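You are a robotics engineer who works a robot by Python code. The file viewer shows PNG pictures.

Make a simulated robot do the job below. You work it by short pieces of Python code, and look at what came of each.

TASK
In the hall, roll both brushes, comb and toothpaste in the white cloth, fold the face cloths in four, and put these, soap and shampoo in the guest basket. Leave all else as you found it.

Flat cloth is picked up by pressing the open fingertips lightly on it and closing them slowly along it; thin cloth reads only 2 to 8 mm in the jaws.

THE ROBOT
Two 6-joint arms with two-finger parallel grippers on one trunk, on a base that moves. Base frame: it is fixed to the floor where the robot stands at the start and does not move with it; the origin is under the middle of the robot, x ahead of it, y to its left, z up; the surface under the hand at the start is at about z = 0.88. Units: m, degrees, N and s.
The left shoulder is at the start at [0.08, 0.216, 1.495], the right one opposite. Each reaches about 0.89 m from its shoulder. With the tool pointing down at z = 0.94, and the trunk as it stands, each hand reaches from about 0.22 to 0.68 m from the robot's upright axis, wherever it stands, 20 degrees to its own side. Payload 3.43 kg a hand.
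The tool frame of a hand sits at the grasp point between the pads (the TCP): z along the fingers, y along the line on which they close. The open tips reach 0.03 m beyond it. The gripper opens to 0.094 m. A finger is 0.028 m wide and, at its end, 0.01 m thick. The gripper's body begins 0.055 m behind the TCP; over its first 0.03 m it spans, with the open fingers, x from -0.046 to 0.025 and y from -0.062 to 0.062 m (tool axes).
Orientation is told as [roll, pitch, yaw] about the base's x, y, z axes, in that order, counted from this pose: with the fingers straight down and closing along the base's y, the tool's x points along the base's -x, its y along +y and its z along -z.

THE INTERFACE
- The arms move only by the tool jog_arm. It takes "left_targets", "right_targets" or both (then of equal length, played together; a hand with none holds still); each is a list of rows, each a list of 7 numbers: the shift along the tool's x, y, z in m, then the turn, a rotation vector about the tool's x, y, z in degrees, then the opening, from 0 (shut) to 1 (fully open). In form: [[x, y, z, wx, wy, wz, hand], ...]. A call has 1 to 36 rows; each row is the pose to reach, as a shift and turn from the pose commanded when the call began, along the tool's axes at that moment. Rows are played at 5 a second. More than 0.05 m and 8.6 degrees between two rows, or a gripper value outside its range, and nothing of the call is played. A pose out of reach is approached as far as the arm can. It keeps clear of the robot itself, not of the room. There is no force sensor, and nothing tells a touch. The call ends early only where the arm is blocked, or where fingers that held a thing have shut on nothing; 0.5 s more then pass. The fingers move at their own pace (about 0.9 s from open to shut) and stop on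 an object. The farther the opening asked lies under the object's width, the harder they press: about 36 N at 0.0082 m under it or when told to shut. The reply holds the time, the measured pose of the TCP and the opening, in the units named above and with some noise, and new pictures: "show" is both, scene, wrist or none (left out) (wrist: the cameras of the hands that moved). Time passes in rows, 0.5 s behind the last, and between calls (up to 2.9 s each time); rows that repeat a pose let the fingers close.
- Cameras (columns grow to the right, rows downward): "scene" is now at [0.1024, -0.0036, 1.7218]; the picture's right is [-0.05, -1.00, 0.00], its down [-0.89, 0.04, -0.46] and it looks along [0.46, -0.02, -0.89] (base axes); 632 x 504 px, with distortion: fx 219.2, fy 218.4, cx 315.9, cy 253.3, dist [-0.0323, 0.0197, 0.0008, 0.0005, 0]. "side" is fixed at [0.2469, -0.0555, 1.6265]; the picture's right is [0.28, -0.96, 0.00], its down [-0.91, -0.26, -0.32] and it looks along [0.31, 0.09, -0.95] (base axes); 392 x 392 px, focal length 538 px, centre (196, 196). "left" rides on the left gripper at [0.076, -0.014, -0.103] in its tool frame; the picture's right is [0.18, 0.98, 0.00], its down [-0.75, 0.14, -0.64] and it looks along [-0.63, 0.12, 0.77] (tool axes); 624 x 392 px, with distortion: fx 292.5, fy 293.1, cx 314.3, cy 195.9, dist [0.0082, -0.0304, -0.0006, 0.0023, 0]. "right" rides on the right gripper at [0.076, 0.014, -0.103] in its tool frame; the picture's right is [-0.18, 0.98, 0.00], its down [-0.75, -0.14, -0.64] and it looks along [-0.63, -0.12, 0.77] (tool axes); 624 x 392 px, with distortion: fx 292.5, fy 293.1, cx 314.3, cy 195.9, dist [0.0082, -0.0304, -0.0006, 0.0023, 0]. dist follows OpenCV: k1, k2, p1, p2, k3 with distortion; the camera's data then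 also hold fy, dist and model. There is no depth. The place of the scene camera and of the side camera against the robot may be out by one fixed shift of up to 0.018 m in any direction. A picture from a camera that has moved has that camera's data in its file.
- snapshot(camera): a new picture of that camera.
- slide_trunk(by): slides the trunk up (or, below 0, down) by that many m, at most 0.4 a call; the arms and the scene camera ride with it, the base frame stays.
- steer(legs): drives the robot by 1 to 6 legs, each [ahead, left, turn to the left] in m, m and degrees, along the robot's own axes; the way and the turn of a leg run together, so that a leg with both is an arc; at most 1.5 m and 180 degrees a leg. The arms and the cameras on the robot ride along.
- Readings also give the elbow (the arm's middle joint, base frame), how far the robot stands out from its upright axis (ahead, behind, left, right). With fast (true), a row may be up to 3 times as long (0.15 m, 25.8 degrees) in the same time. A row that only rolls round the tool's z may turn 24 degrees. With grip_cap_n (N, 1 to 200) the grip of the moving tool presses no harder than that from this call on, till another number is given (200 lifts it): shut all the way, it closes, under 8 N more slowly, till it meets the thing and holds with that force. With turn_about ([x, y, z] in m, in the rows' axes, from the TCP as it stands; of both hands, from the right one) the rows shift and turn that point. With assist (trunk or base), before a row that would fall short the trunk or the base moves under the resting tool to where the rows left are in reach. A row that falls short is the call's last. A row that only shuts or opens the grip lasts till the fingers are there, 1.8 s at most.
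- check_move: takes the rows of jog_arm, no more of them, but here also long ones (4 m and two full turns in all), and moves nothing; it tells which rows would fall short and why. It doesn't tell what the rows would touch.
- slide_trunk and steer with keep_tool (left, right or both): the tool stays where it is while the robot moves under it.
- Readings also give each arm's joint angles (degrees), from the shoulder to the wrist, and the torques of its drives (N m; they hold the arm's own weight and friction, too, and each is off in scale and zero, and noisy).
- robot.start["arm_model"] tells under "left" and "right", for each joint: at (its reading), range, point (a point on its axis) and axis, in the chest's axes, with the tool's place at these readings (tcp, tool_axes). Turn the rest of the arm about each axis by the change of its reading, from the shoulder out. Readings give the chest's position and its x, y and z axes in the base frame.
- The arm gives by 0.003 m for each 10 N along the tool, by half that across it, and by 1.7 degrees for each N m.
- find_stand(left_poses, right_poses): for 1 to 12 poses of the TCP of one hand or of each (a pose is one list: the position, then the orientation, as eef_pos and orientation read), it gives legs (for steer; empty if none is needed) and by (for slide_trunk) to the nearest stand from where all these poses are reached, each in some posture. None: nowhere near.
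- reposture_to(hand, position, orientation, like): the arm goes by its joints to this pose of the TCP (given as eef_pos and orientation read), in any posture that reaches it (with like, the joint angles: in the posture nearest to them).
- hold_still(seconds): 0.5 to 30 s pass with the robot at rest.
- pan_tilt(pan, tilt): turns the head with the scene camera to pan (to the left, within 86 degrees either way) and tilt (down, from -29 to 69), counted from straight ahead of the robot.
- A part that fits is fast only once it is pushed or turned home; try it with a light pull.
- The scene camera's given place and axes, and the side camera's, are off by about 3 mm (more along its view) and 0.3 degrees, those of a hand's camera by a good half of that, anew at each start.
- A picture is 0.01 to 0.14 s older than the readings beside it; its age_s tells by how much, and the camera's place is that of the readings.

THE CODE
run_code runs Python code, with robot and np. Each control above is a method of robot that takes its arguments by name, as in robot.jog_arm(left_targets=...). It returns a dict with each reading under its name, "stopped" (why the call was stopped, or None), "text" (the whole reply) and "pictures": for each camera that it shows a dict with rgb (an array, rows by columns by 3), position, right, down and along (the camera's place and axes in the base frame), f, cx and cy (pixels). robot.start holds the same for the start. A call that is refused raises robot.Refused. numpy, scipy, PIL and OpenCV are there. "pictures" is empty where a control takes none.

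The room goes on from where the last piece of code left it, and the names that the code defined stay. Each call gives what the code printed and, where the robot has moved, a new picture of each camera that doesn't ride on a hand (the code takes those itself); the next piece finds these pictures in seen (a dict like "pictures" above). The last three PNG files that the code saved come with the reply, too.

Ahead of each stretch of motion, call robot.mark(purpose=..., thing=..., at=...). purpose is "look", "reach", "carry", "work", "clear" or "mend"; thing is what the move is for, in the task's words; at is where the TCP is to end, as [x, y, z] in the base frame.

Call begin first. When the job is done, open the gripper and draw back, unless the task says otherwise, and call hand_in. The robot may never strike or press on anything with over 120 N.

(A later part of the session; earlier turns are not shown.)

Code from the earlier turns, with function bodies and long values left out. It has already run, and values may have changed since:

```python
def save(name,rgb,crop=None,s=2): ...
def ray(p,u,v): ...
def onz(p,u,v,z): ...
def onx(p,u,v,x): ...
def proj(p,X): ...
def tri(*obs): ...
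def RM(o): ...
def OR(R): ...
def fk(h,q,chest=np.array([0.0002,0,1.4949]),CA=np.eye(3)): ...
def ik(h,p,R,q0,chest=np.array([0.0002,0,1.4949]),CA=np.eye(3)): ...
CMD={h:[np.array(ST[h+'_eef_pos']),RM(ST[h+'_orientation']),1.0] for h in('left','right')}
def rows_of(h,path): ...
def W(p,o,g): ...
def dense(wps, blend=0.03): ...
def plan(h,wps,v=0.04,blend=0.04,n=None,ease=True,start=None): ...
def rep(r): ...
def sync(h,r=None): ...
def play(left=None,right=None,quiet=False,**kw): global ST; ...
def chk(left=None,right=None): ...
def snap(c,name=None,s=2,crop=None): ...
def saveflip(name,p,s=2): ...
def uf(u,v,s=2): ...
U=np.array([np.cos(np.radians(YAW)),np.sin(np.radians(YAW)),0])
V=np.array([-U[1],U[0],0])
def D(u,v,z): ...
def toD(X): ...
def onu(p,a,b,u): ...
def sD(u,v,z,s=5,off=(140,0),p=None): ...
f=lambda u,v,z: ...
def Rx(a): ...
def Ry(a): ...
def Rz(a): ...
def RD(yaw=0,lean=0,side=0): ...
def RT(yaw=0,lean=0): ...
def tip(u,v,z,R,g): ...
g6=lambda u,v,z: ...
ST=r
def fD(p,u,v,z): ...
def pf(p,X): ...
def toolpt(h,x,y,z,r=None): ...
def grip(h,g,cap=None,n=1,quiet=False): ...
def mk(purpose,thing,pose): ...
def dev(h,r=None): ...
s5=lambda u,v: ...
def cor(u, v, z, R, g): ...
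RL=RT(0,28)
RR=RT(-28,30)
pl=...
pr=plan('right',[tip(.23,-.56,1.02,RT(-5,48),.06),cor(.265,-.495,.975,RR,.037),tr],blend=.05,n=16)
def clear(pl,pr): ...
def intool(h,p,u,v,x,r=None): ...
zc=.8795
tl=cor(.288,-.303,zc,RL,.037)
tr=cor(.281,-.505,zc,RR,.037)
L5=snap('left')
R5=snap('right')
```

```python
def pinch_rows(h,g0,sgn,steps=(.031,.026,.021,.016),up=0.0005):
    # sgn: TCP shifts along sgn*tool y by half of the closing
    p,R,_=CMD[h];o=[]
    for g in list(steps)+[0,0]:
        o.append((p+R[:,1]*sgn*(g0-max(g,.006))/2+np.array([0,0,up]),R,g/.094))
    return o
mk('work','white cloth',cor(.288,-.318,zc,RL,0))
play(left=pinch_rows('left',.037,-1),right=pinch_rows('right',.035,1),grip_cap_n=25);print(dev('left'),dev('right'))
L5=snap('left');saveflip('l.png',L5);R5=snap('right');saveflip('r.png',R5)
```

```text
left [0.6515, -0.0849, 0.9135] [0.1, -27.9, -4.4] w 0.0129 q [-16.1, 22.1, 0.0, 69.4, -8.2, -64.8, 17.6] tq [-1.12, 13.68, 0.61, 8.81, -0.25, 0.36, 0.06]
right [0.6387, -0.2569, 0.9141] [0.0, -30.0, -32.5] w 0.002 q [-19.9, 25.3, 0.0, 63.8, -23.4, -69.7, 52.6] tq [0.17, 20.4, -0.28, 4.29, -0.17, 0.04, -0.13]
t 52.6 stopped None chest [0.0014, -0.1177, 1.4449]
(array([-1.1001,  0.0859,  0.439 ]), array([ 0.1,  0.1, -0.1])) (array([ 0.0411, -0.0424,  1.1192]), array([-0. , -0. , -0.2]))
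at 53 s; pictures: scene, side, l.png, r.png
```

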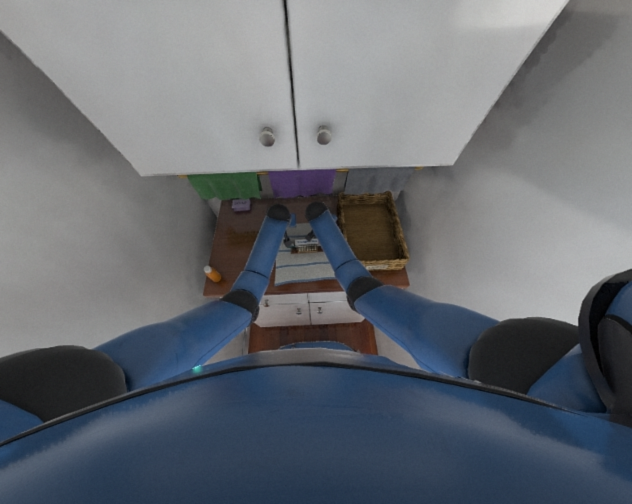

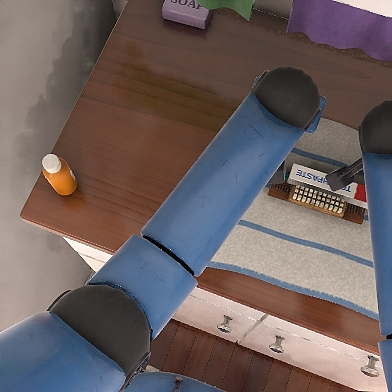

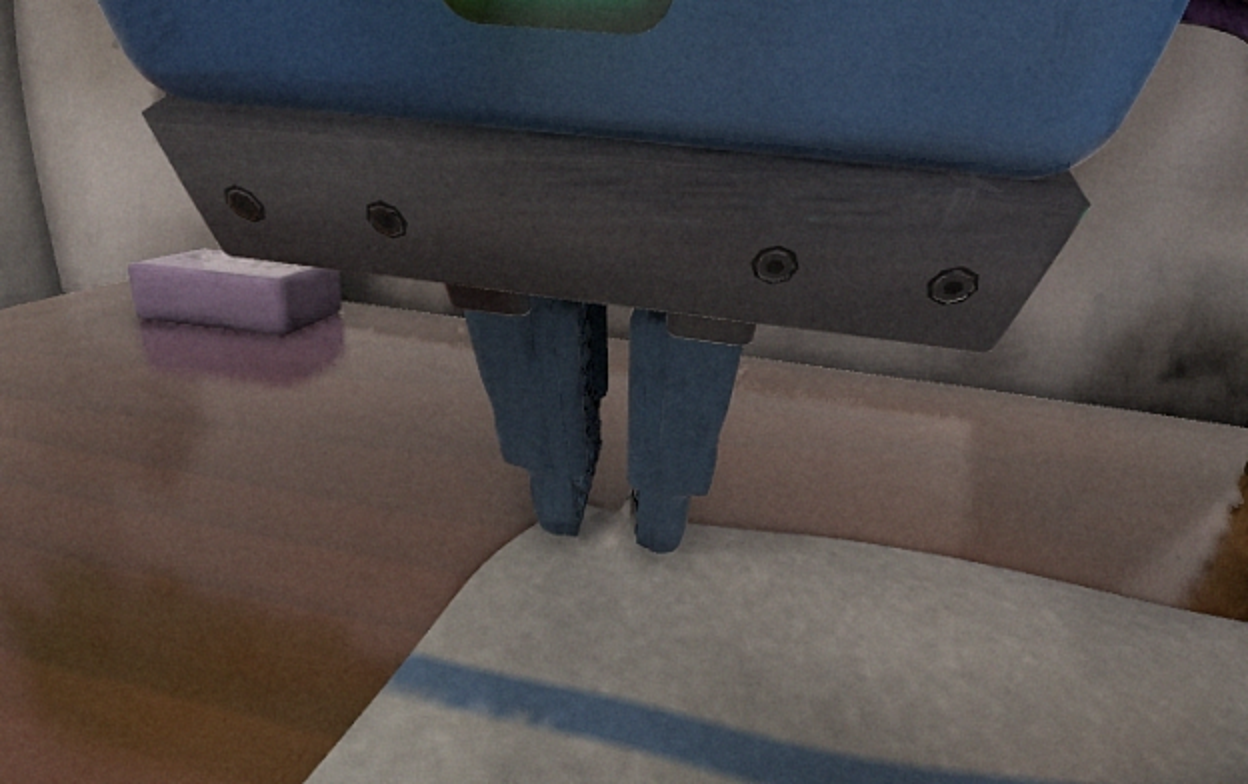

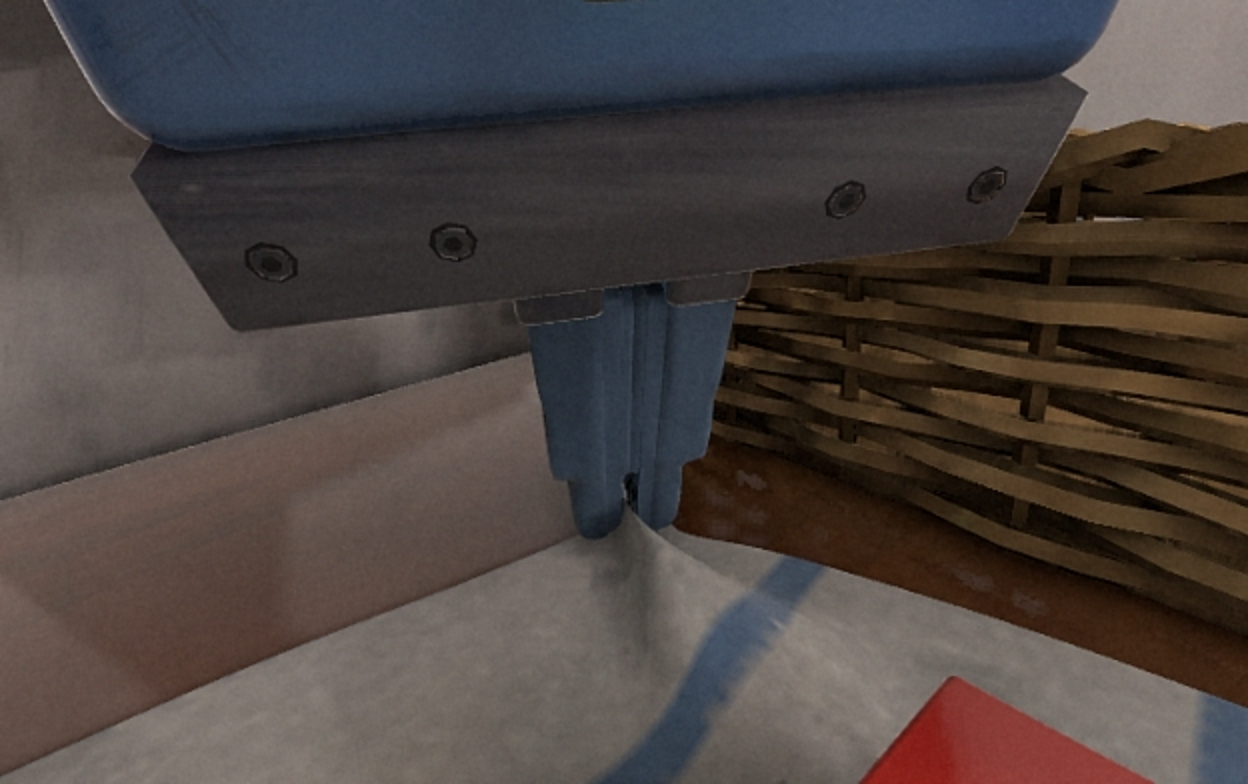

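```python
r=robot.snapshot(camera='left');print(r['text'][:600])
p=r['pictures']['left'];save('l.png',np.asarray(p['rgb'])[::-1,::-1],(220,200,480,360),5)
```

```text
taken
at 53 s; pictures: l.png
```

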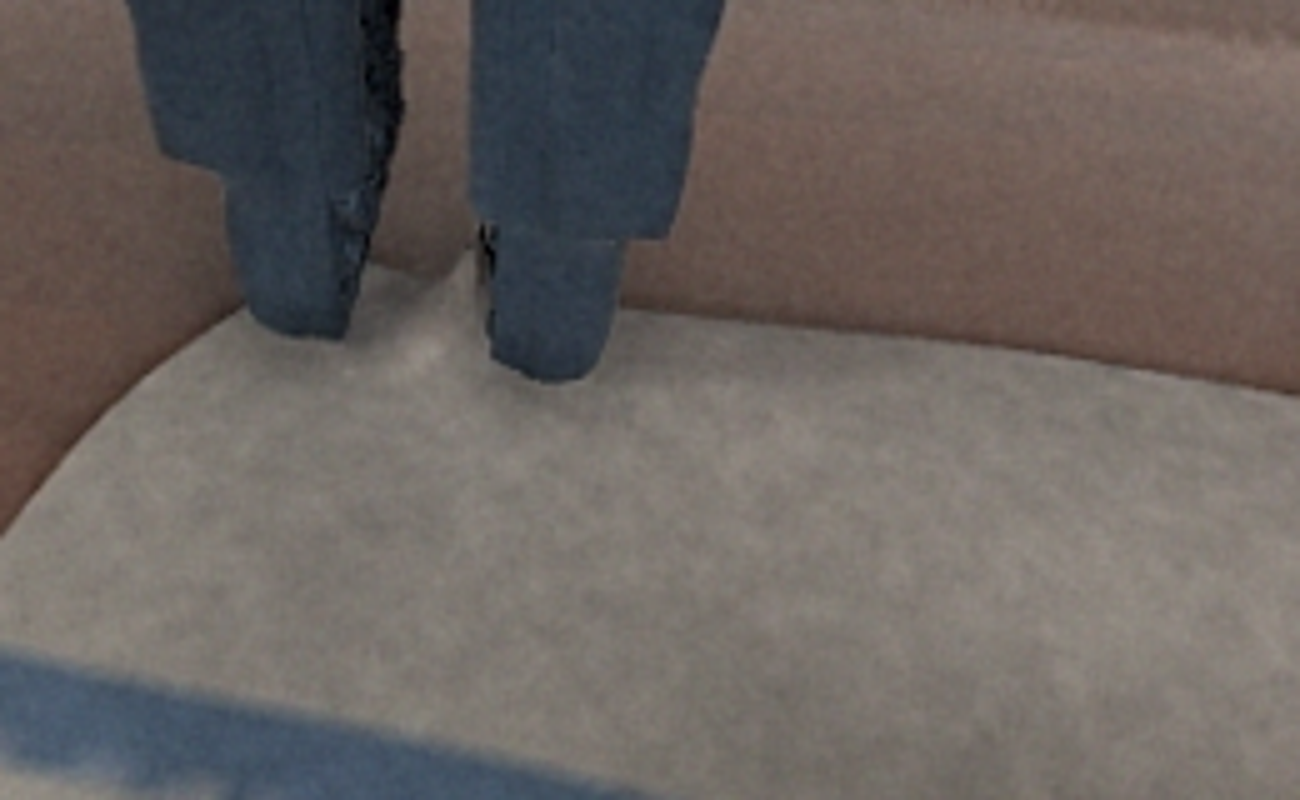

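```python
def sh(h,du=0,dv=0,dz=0,R=None,g=None):
    p,Ra,ga=CMD[h];return (p+U*du+V*dv+np.array([0,0,dz]),Ra if R is None else R,ga if g is None else g/.094)
mk('work','white cloth',sh('left',-.005,0,.018))
play(left=plan('left',[sh('left',-.004,0,.018)],n=4),right=plan('right',[sh('right',-.004,0,.018)],n=4));print(dev('left'),dev('right'))
L5=snap('left');saveflip('l.png',L5);R5=snap('right');saveflip('r.png',R5)
```

```text
left [0.6478, -0.0845, 0.9307] [0.0, -27.7, -4.5] w 0.002 q [-16.1, 21.2, 0.0, 74.0, -7.8, -68.5, 16.9] tq [-0.31, 16.13, 0.6, 9.83, -0.38, 0.65, 0.02]
right [0.6341, -0.2561, 0.9302] [-0.1, -29.9, -32.4] w 0.002 q [-20.1, 24.1, 0.0, 68.7, -22.9, -73.3, 51.2] tq [0.31, 22.96, -0.3, 5.14, -0.5, 0.13, -0.14]
t 54.0 stopped None chest [0.0024, -0.1177, 1.4449]
(array([-0.8197,  0.2074, -0.361 ]), array([ 0. ,  0.3, -0.2])) (array([-0.6059,  0.4104, -0.7808]), array([-0. ,  0.1, -0.1]))
at 54 s; pictures: scene, side, l.png, r.png
```

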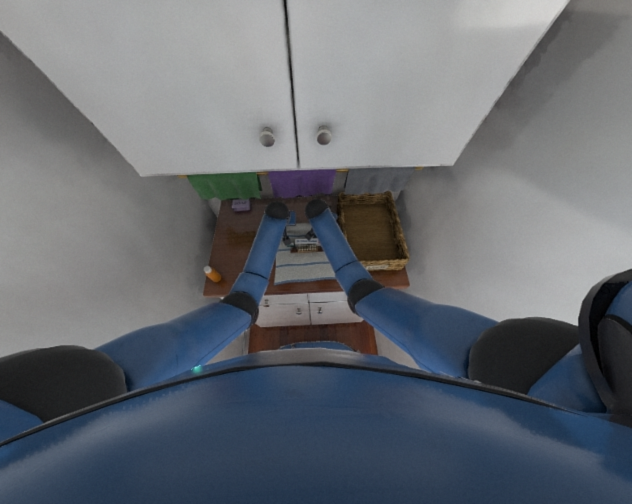

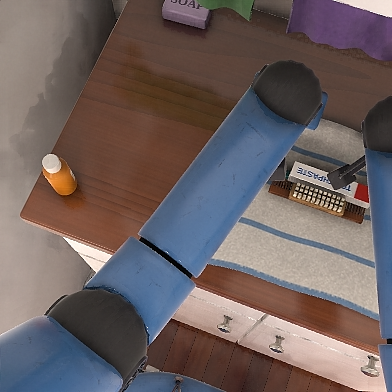

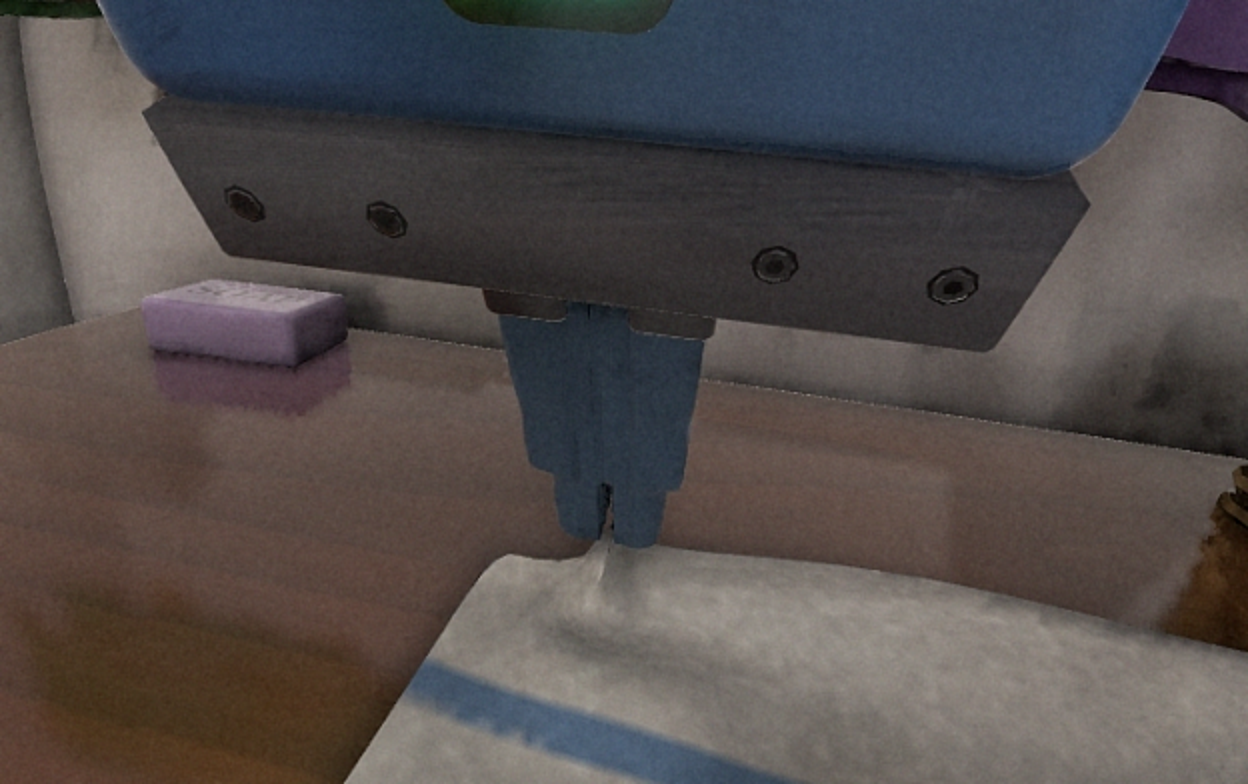

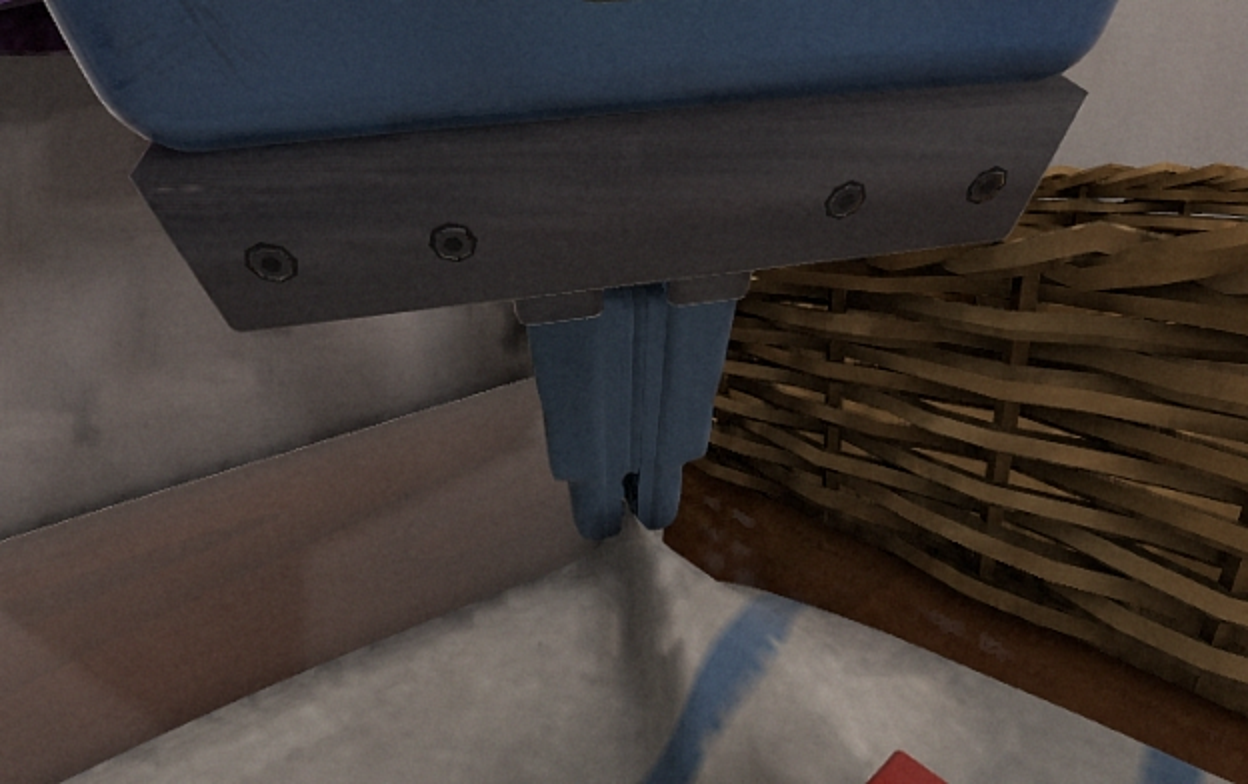

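```python
def cpos(h,r=None):
    p,R,_=CMD[h];s=1 if R[2,0]<0 else -1;return toD(p+0.03*R[:,2]+s*0.014*R[:,0])
print(cpos('left'),cpos('right'))
al=[(.263,.932,30),(.233,.956,32),(.198,.964,35),(.166,.951,38),(.146,.927,41),(.139,.906,42)]
ar=[(.268,.930,31,-27),(.240,.952,33,-25),(.207,.960,35,-23),(.176,.948,38,-21),(.157,.927,41,-19),(.150,.906,42,-18)]
wl=[cor(u,-.3185,z,RT(0,l),0) for u,z,l in al];wr=[cor(u,-.493,z,RT(y,l),0) for u,z,l,y in ar]
pl=plan('left',wl,n=14,blend=.02);pr=plan('right',wr,n=14,blend=.02);print(clear(pl,pr))
mk('work','white cloth',wl[-1])
play(left=pl,right=pr);print(dev('left'),dev('right'))
L5=snap('left');saveflip('l.png',L5);R5=snap('right');saveflip('r.png',R5)
S3=snap('side');save('side.png',S3['rgb'],(200,100,392,300),5)
```

```text
[ 0.284  -0.3185  0.898 ] [ 0.2838 -0.4922  0.898 ]
[0.044 0.043 0.043 0.043 0.044 0.044 0.044 0.044 0.045 0.045 0.046 0.046 0.047 0.047]
left [0.4951, -0.0736, 0.9373] [0.0, -42.1, -4.6] w 0.002 q [-26.4, -8.5, 0.0, 106.7, -19.7, -60.7, 29.9] tq [0.64, 6.0, 0.61, 10.03, -0.79, 0.38, -0.01]
right [0.4943, -0.2446, 0.9377] [0.0, -42.1, -22.2] w 0.002 q [-30.0, -3.5, 0.0, 101.8, -32.0, -70.3, 51.4] tq [1.02, 8.9, -0.38, 4.52, -0.68, -0.07, -0.21]
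t 57.5 stopped None chest [0.0022, -0.1175, 1.4449]
(array([-0.9601, -0.3726, -0.3622]), array([-0. , -0.1, -0.3])) (array([-0.4098,  0.5606,  0.0378]), array([-0. , -0.1,  0.1]))
at 58 s; pictures: scene, side, l.png, r.png, side.png
```

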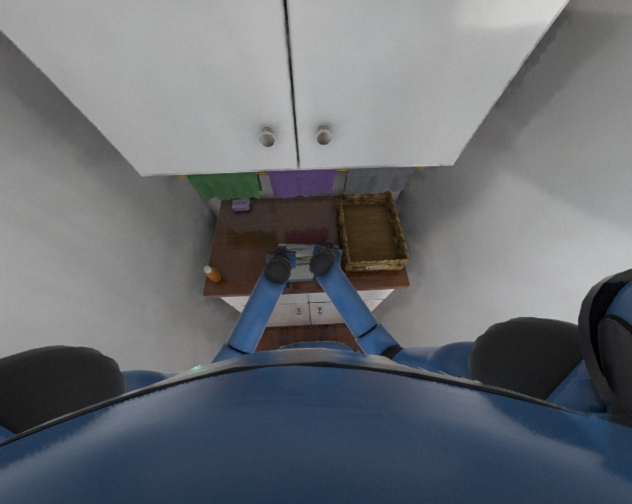

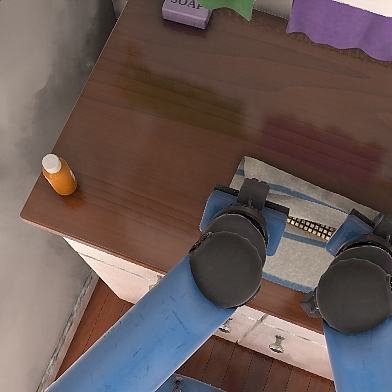

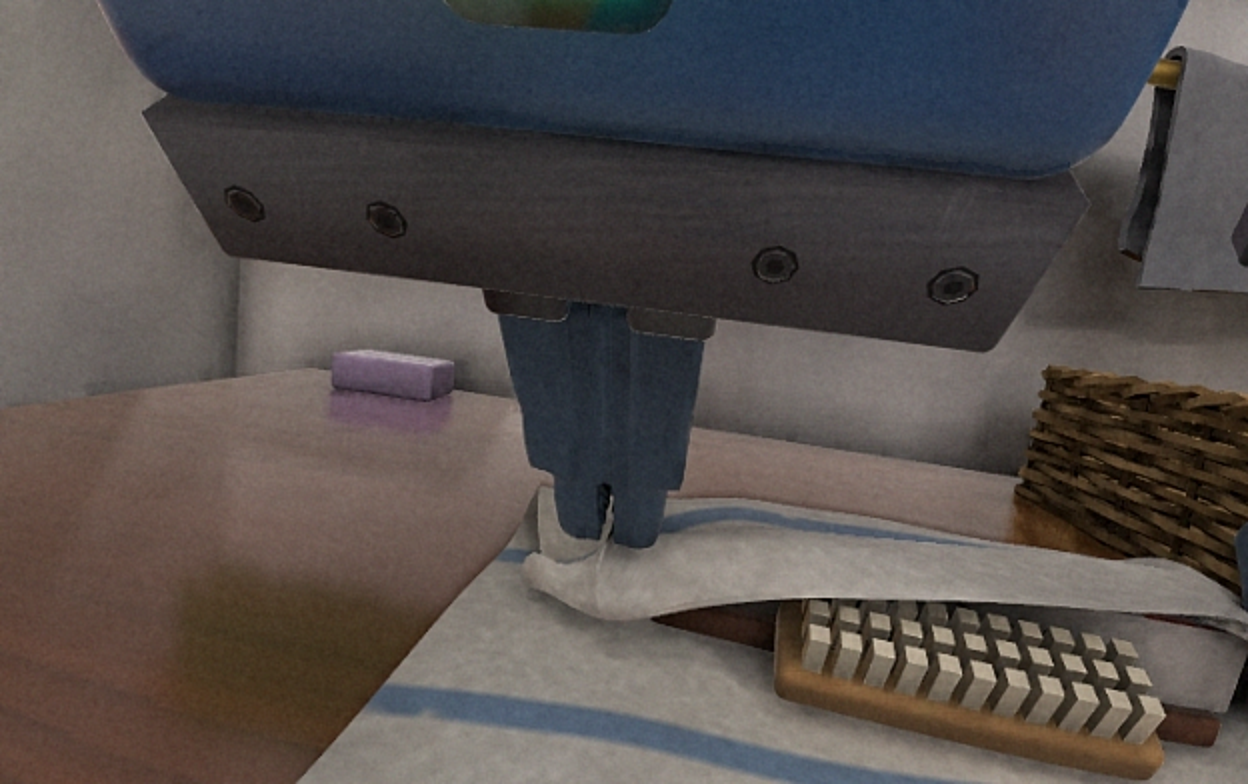

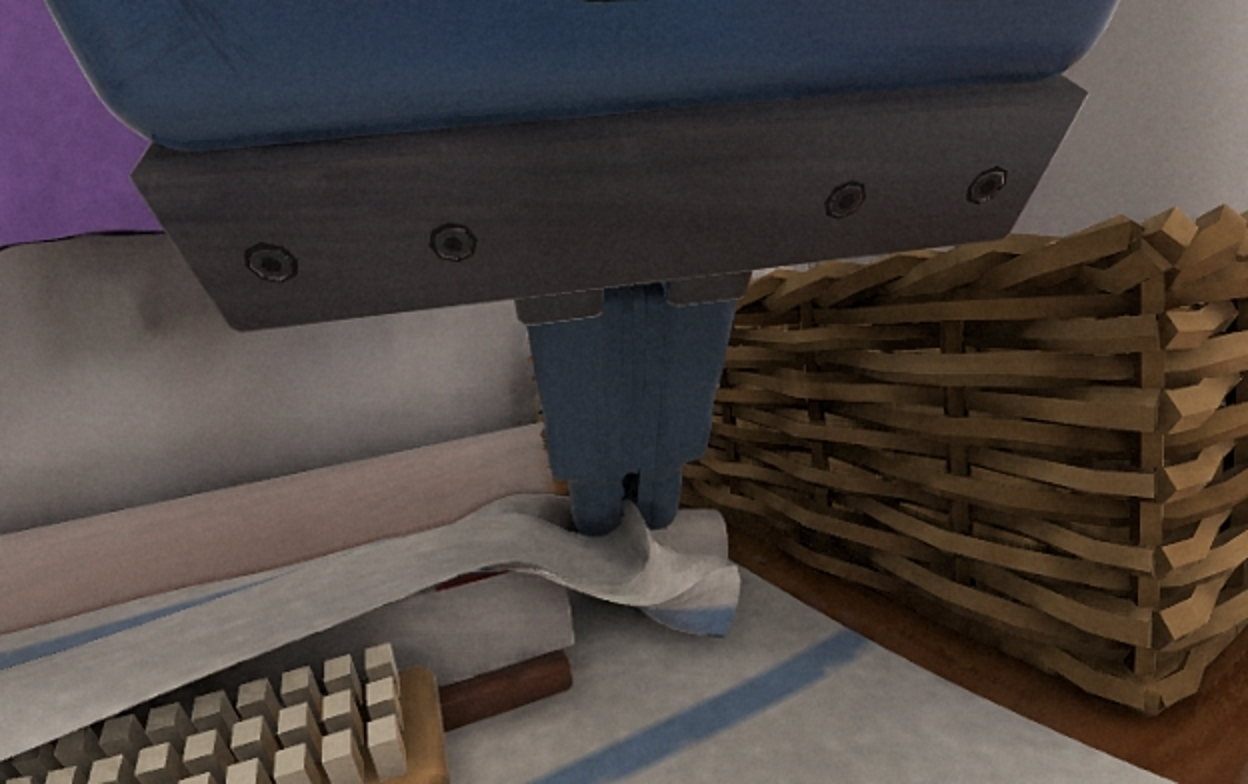

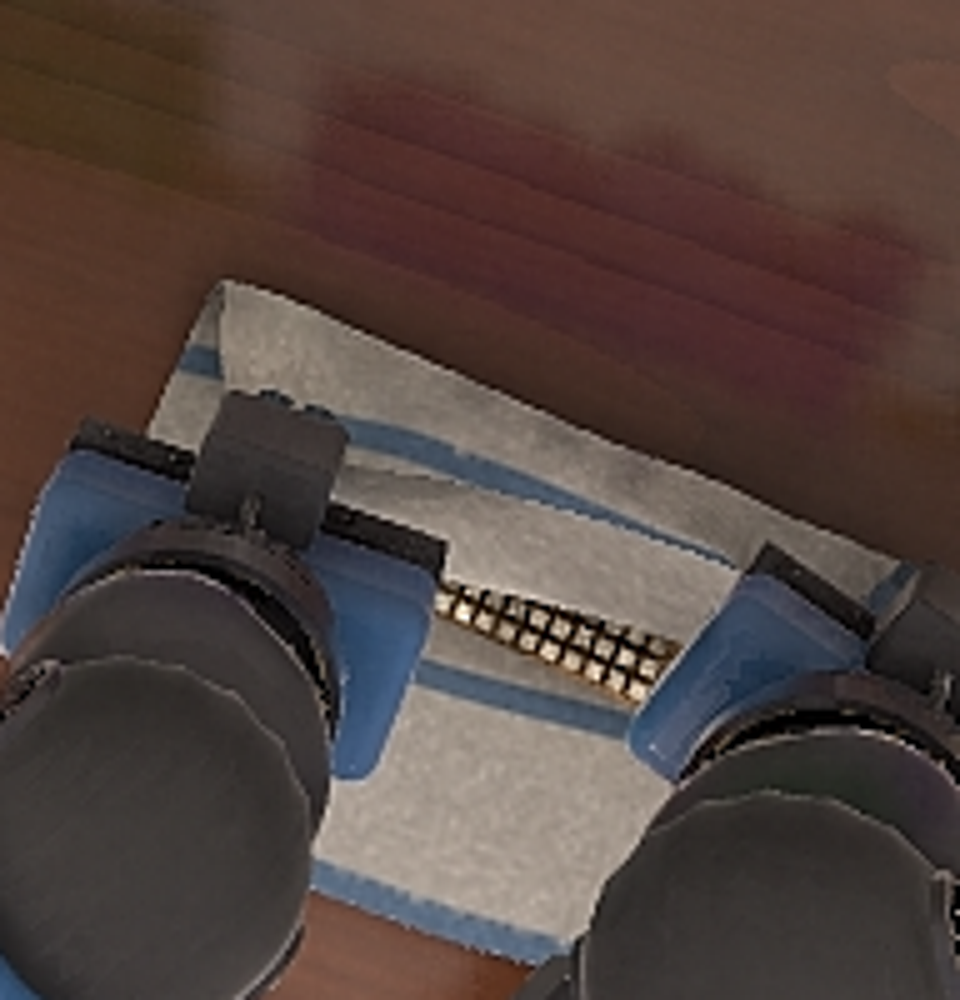

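```python
print('nb',fD(L5,778,697,.882),fD(L5,1160,780,.882),'R',fD(R5,443,690,.892))
print('comb',fD(L5,1217,744,.882),fD(R5,570,688,.882),fD(L5,655,622,.882))
print('box',fD(R5,573,645,.888),toD(tri((L5,*uf(1228,710)),(R5,*uf(573,645)))[0]))
print('near stripe',fD(L5,372,700,.881),fD(R5,858,640,.881))
s5b=lambda u,v,z:sD(u,v,z,5,(200,100),S3)+[-.002,-.007,0]
print('far fold',s5b(225,282,.90),s5b(600,440,.905),s5b(905,565,.90))
print('near edge',s5b(315,890,.881),s5b(550,962,.881))
print('nb top',s5b(445,605,.903),s5b(640,692,.903))
```

```text
nb [ 0.125  -0.3621  0.882 ] [ 0.1179 -0.4395  0.882 ] R [ 0.1402 -0.4442  0.892 ]
comb [ 0.1328 -0.4648  0.882 ] [ 0.1394 -0.4696  0.882 ] [ 0.1465 -0.3334  0.882 ]
box [ 0.1448 -0.4733  0.888 ] [ 0.1425 -0.473   0.8875]
near stripe [ 0.1007 -0.2817  0.881 ] [ 0.1164 -0.5311  0.881 ]
far fold [ 0.1933 -0.2848  0.9   ] [ 0.1822 -0.4009  0.905 ] [ 0.1782 -0.4925  0.9   ]
near edge [ 0.0365 -0.3662  0.881 ] [ 0.0401 -0.4331  0.881 ]
nb top [ 0.1207 -0.3741  0.903 ] [ 0.1155 -0.4321  0.903 ]
at 58 s; pictures: none, as the robot has not moved
```

```python
wl=[cor(.122,-.3185,.914,RT(0,42),0),cor(.103,-.3185,.903,RT(0,42),0)];wr=[cor(.130,-.494,.914,RT(-17,42),0),cor(.108,-.495,.903,RT(-16,42),0)]
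mk('work','white cloth',wl[-1])
play(left=plan('left',wl,n=5,blend=.02),right=plan('right',wr,n=5,blend=.02));print(dev('left'),dev('right'))
L5=snap('left');saveflip('l.png',L5);R5=snap('right');saveflip('r.png',R5)
S3=snap('side');save('side.png',S3['rgb'],(200,100,392,300),5)
```

```text
left [0.4598, -0.0707, 0.9345] [0.0, -42.0, -4.6] w 0.002 q [-29.7, -13.5, 0.0, 110.6, -22.0, -60.9, 33.7] tq [0.46, 4.82, 0.63, 10.04, -0.9, 0.42, -0.01]
right [0.452, -0.244, 0.9344] [0.2, -42.1, -20.7] w 0.002 q [-33.2, -9.9, 0.0, 107.5, -32.7, -70.5, 53.2] tq [0.94, 7.84, -0.35, 5.01, -0.72, -0.1, -0.19]
t 59.2 stopped None chest [0.0022, -0.1177, 1.4449]
(array([-0.3782, -0.1275, -0.1622]), array([ 0. ,  0. , -0.3])) (array([-0.537 ,  0.3101, -0.2622]), array([ 0.1, -0.1, -0.3]))
at 59 s; pictures: scene, side, l.png, r.png, side.png
```

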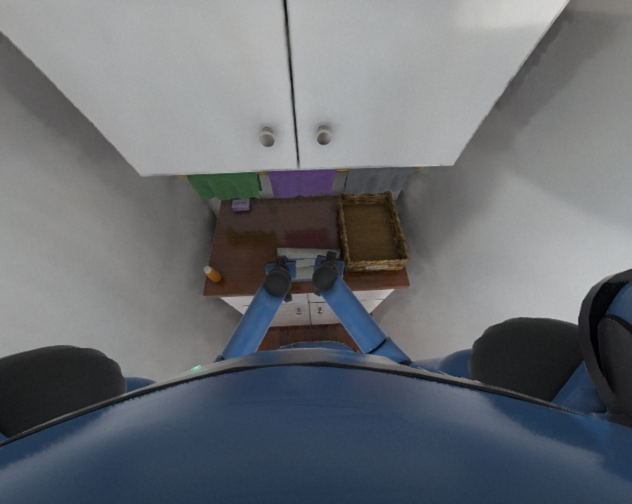

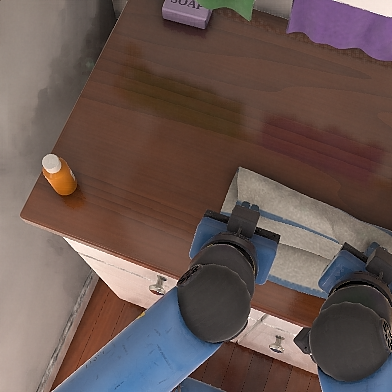

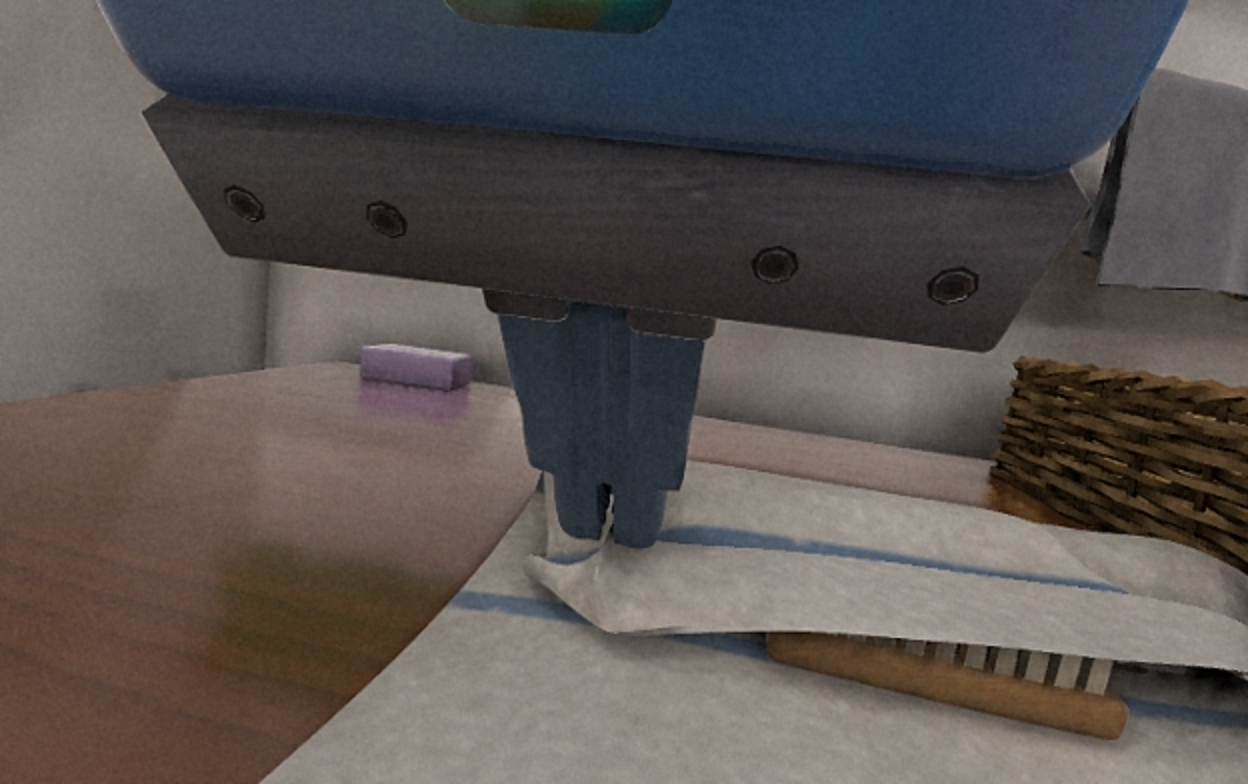

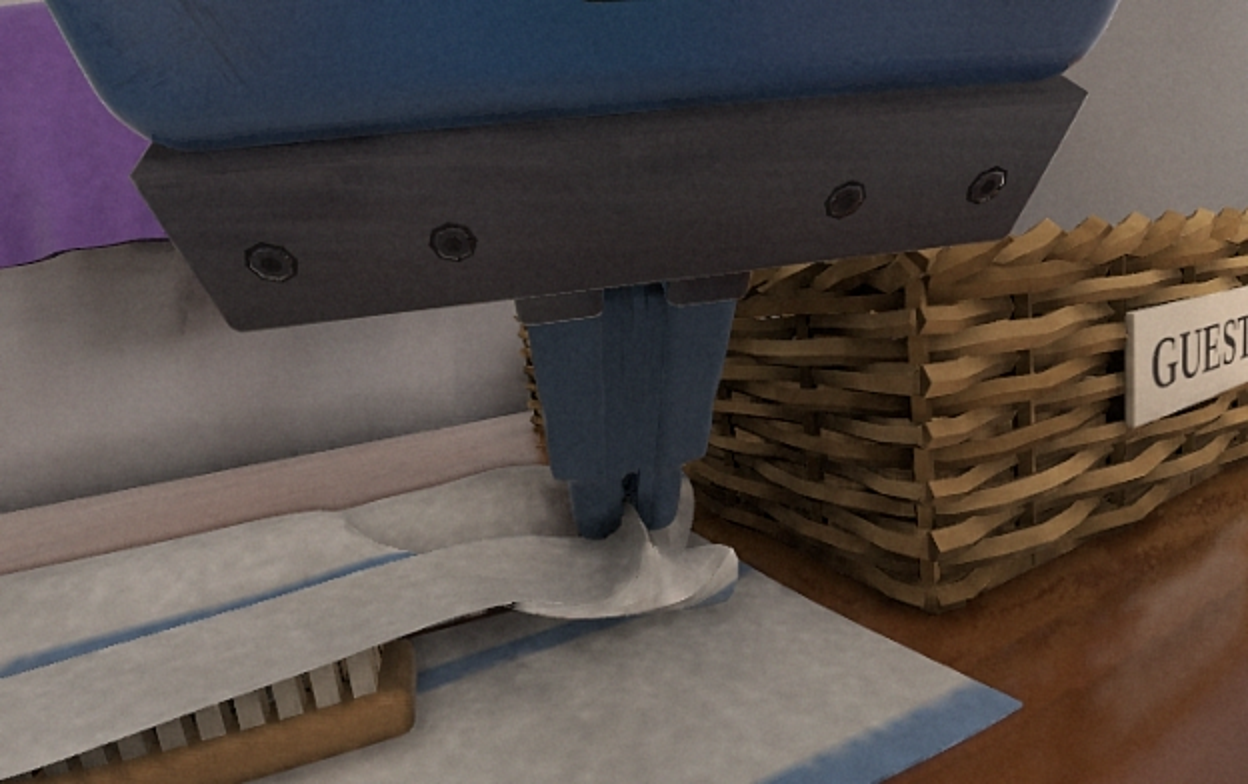

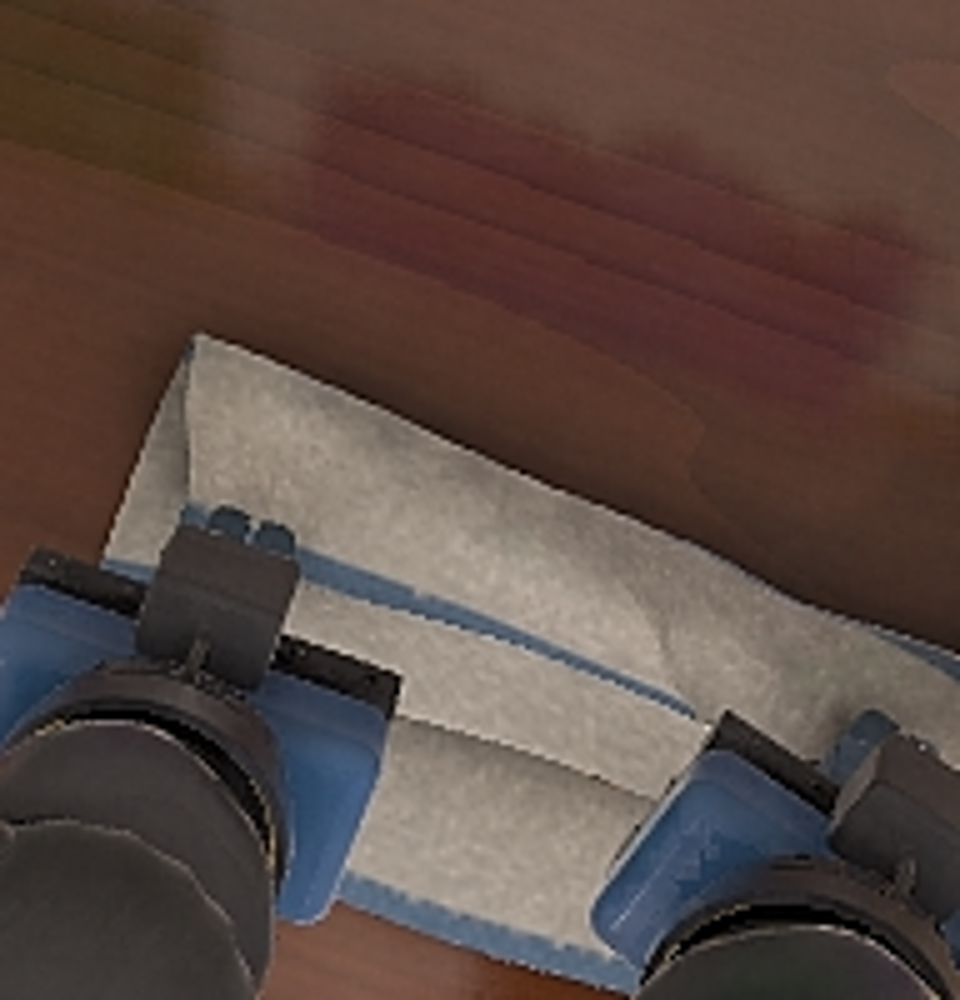

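```python
al=[(.125,.935,41),(.17,.963,38),(.22,.96,34),(.262,.93,30),(.283,.898,28),(.289,.886,28)]
ar=[(.128,.935,41,-18),(.172,.961,38,-21),(.22,.958,35,-24),(.260,.93,32,-27),(.282,.898,30,-28),(.288,.886,30,-28)]
wl=[cor(u,-.3185,z,RT(0,l),0) for u,z,l in al];wr=[cor(u,-.494,z,RT(y,l),0) for u,z,l,y in ar]
mk('mend','white cloth',wl[-1])
play(left=plan('left',wl,n=11,blend=.02),right=plan('right',wr,n=11,blend=.02));print(dev('left'),dev('right'))
L5=snap('left');saveflip('l.png',L5);R5=snap('right');saveflip('r.png',R5)
S3=snap('side');save('side.png',S3['rgb'],(200,100,392,330),5)
```

```text
left [0.6529, -0.0847, 0.9187] [0.0, -28.1, -4.3] w 0.002 q [-16.0, 22.0, 0.0, 70.5, -8.1, -65.6, 17.5] tq [-0.18, 15.23, 0.66, 9.29, -0.68, 0.56, 0.06]
right [0.6386, -0.2587, 0.9183] [0.2, -30.1, -32.5] w 0.002 q [-19.7, 24.8, 0.0, 65.4, -23.1, -70.4, 51.9] tq [0.65, 21.58, -0.36, 5.24, -0.51, -0.05, -0.17]
t 62.0 stopped None chest [0.0022, -0.1178, 1.4449]
(array([-0.719 ,  0.3903, -0.361 ]), array([-0. , -0.1,  0. ])) (array([-0.1163, -0.0421, -0.6808]), array([ 0.1, -0.2, -0.1]))
at 62 s; pictures: scene, side, l.png, r.png, side.png
```

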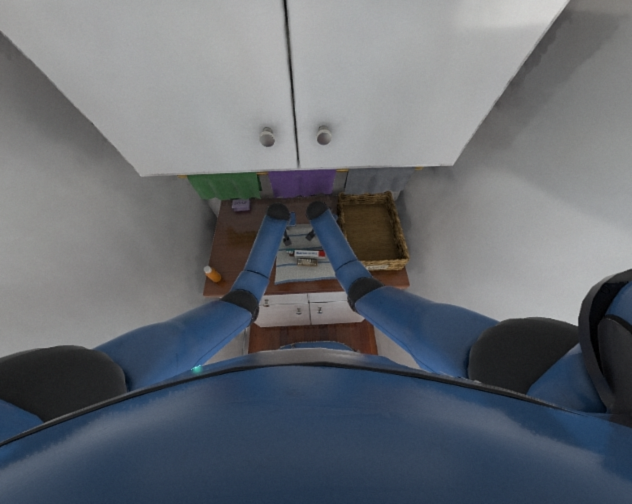

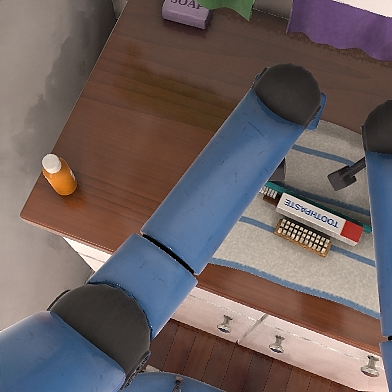

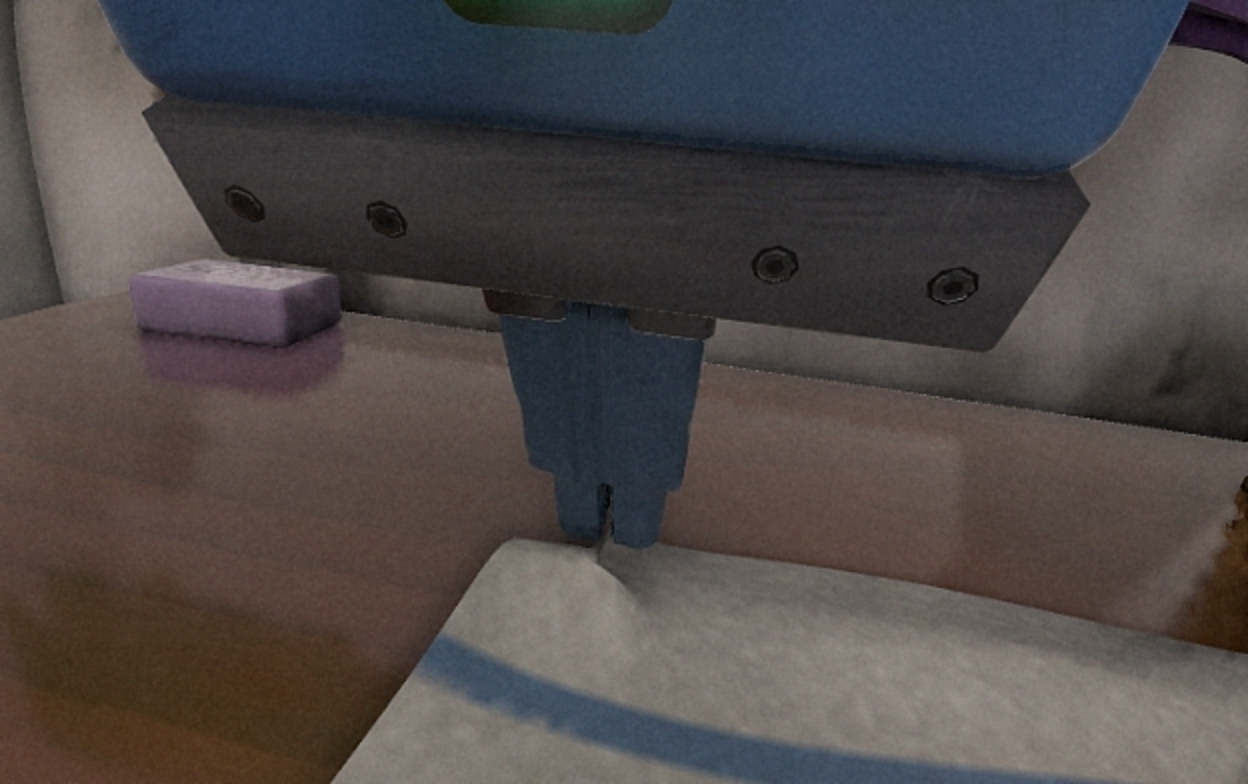

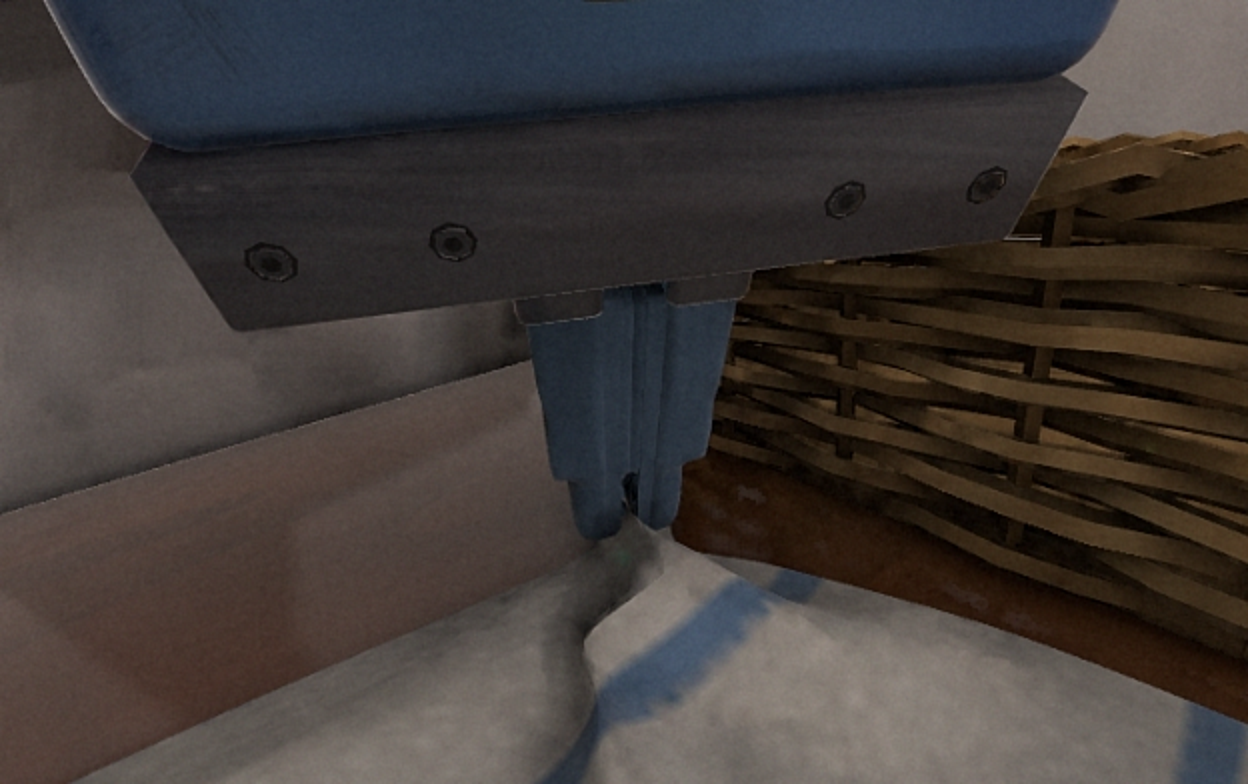

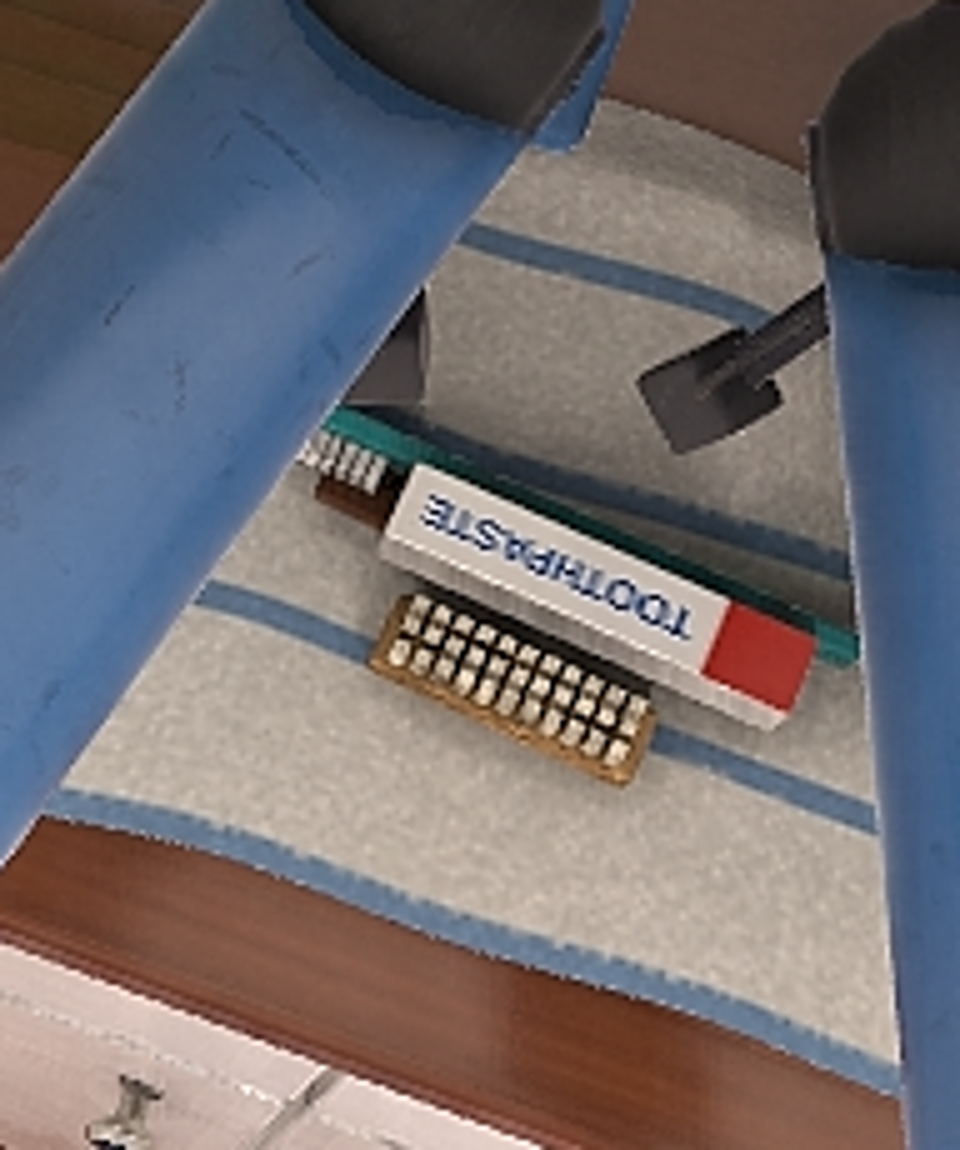

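```python
s5b=lambda u,v,z:sD(u,v,z,5,(200,100),S3)+[-.002,-.007,0]
print('edge',s5b(45,815,.881),s5b(400,915,.881),s5b(900,1098,.881))
print('nb',s5b(368,663,.886),s5b(625,785,.886),'box',s5b(385,535,.907),s5b(787,712,.907),s5b(415,465,.907),s5b(815,640,.907),'tb',s5b(335,405,.892),s5b(855,630,.892))
C2=snap('scene');save('scene.png',C2['rgb'],(260,210,360,300),10)
def ikd(h,w,dz=None):
    ch=np.array(ST['chest position']);CA=np.array(ST['chest axes']).T
    if dz is not None: ch=np.array([ch[0],ch[1],1.4949+dz])
    q,ok=ik(h,w[0],w[1],[0,15,0,85,0,-80,0],ch,CA);return ok,q,toD(fk(h,q,ch,CA)[2][3]).round(2)
for dz in(0,-.05):
    for u,z,l in[(.035,.88,55),(-.02,.89,55),(.10,.92,-30),(.10,.92,-40),(.13,.915,-40),(.10,.92,-50)]:
        print(dz,u,l,ikd('left',cor(u,-.30,z,RT(0,l),0),dz))
```

```text
edge [ 0.0302 -0.2885  0.881 ] [ 0.0381 -0.3904  0.881 ] [ 0.0379 -0.5326  0.881 ]
nb [ 0.1024 -0.3598  0.886 ] [ 0.0938 -0.438   0.886 ] box [ 0.133 -0.352  0.907] [ 0.1228 -0.4709  0.907 ] [ 0.1558 -0.3537  0.907 ] [ 0.1454 -0.4729  0.907 ] tb [ 0.1712 -0.3269  0.892 ] [ 0.1578 -0.4858  0.892 ]
0 0.035 55 (np.True_, array([-41.6, -25. ,   0. ,  98.7, -55.1, -41.4,  74. ]), array([-0.37, -0.1 ,  1.15]))
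0 -0.02 55 (np.True_, array([-56.8, -30.8,   0. , 103.8, -58.7, -53.2,  85.7]), array([-0.36, -0.06,  1.16]))
0 0.1 -30 (np.False_, array([ -13.5,   24.5,    0. ,   63.1,    7.5, -116.8,   15. ]), array([-0.1 , -0.23,  1.18]))
0 0.1 -40 (np.False_, array([ -12.7,   33.7,    0. ,   43.8,    9. , -116.5,   13.7]), array([-0.05, -0.23,  1.21]))
0 0.13 -40 (np.False_, array([ -12. ,   49.4,    0. ,   12.5,    7.7, -100.8,   10.7]), array([ 0.01, -0.25,  1.29]))
0 0.1 -50 (np.False_, array([ -11.9,   48.1,    0. ,   12.5,    9.5, -106.3,   10.9]), array([ 0.01, -0.24,  1.28]))
-0.05 0.035 55 (np.True_, array([-41.6, -27.5,   0. , 109.6, -48.3, -46.6,  64.5]), array([-0.38, -0.1 ,  1.11]))
-0.05 -0.02 55 (np.True_, array([-56.8, -33.5,   0. , 114.5, -54.1, -57.7,  77.5]), array([-0.37, -0.04,  1.12]))
-0.05 0.1 -30 (np.False_, array([ -13.5,   23.8,    0. ,   73.3,    8.3, -126.1,   16.5]), array([-0.11, -0.23,  1.13]))
-0.05 0.1 -40 (np.False_, array([ -12.7,   30.7,    0. ,   58.1,   10.2, -127.7,   15.9]), array([-0.07, -0.23,  1.15]))
-0.05 0.13 -40 (np.False_, array([ -12. ,   38.2,    0. ,   44.1,    8.9, -121.4,   13.8]), array([-0.03, -0.24,  1.18]))
-0.05 0.1 -50 (np.False_, array([ -12. ,   40.7,    0. ,   35.2,   11.1, -124.8,   14.1]), array([-0.02, -0.24,  1.19]))
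at 62 s; pictures: scene.png
```

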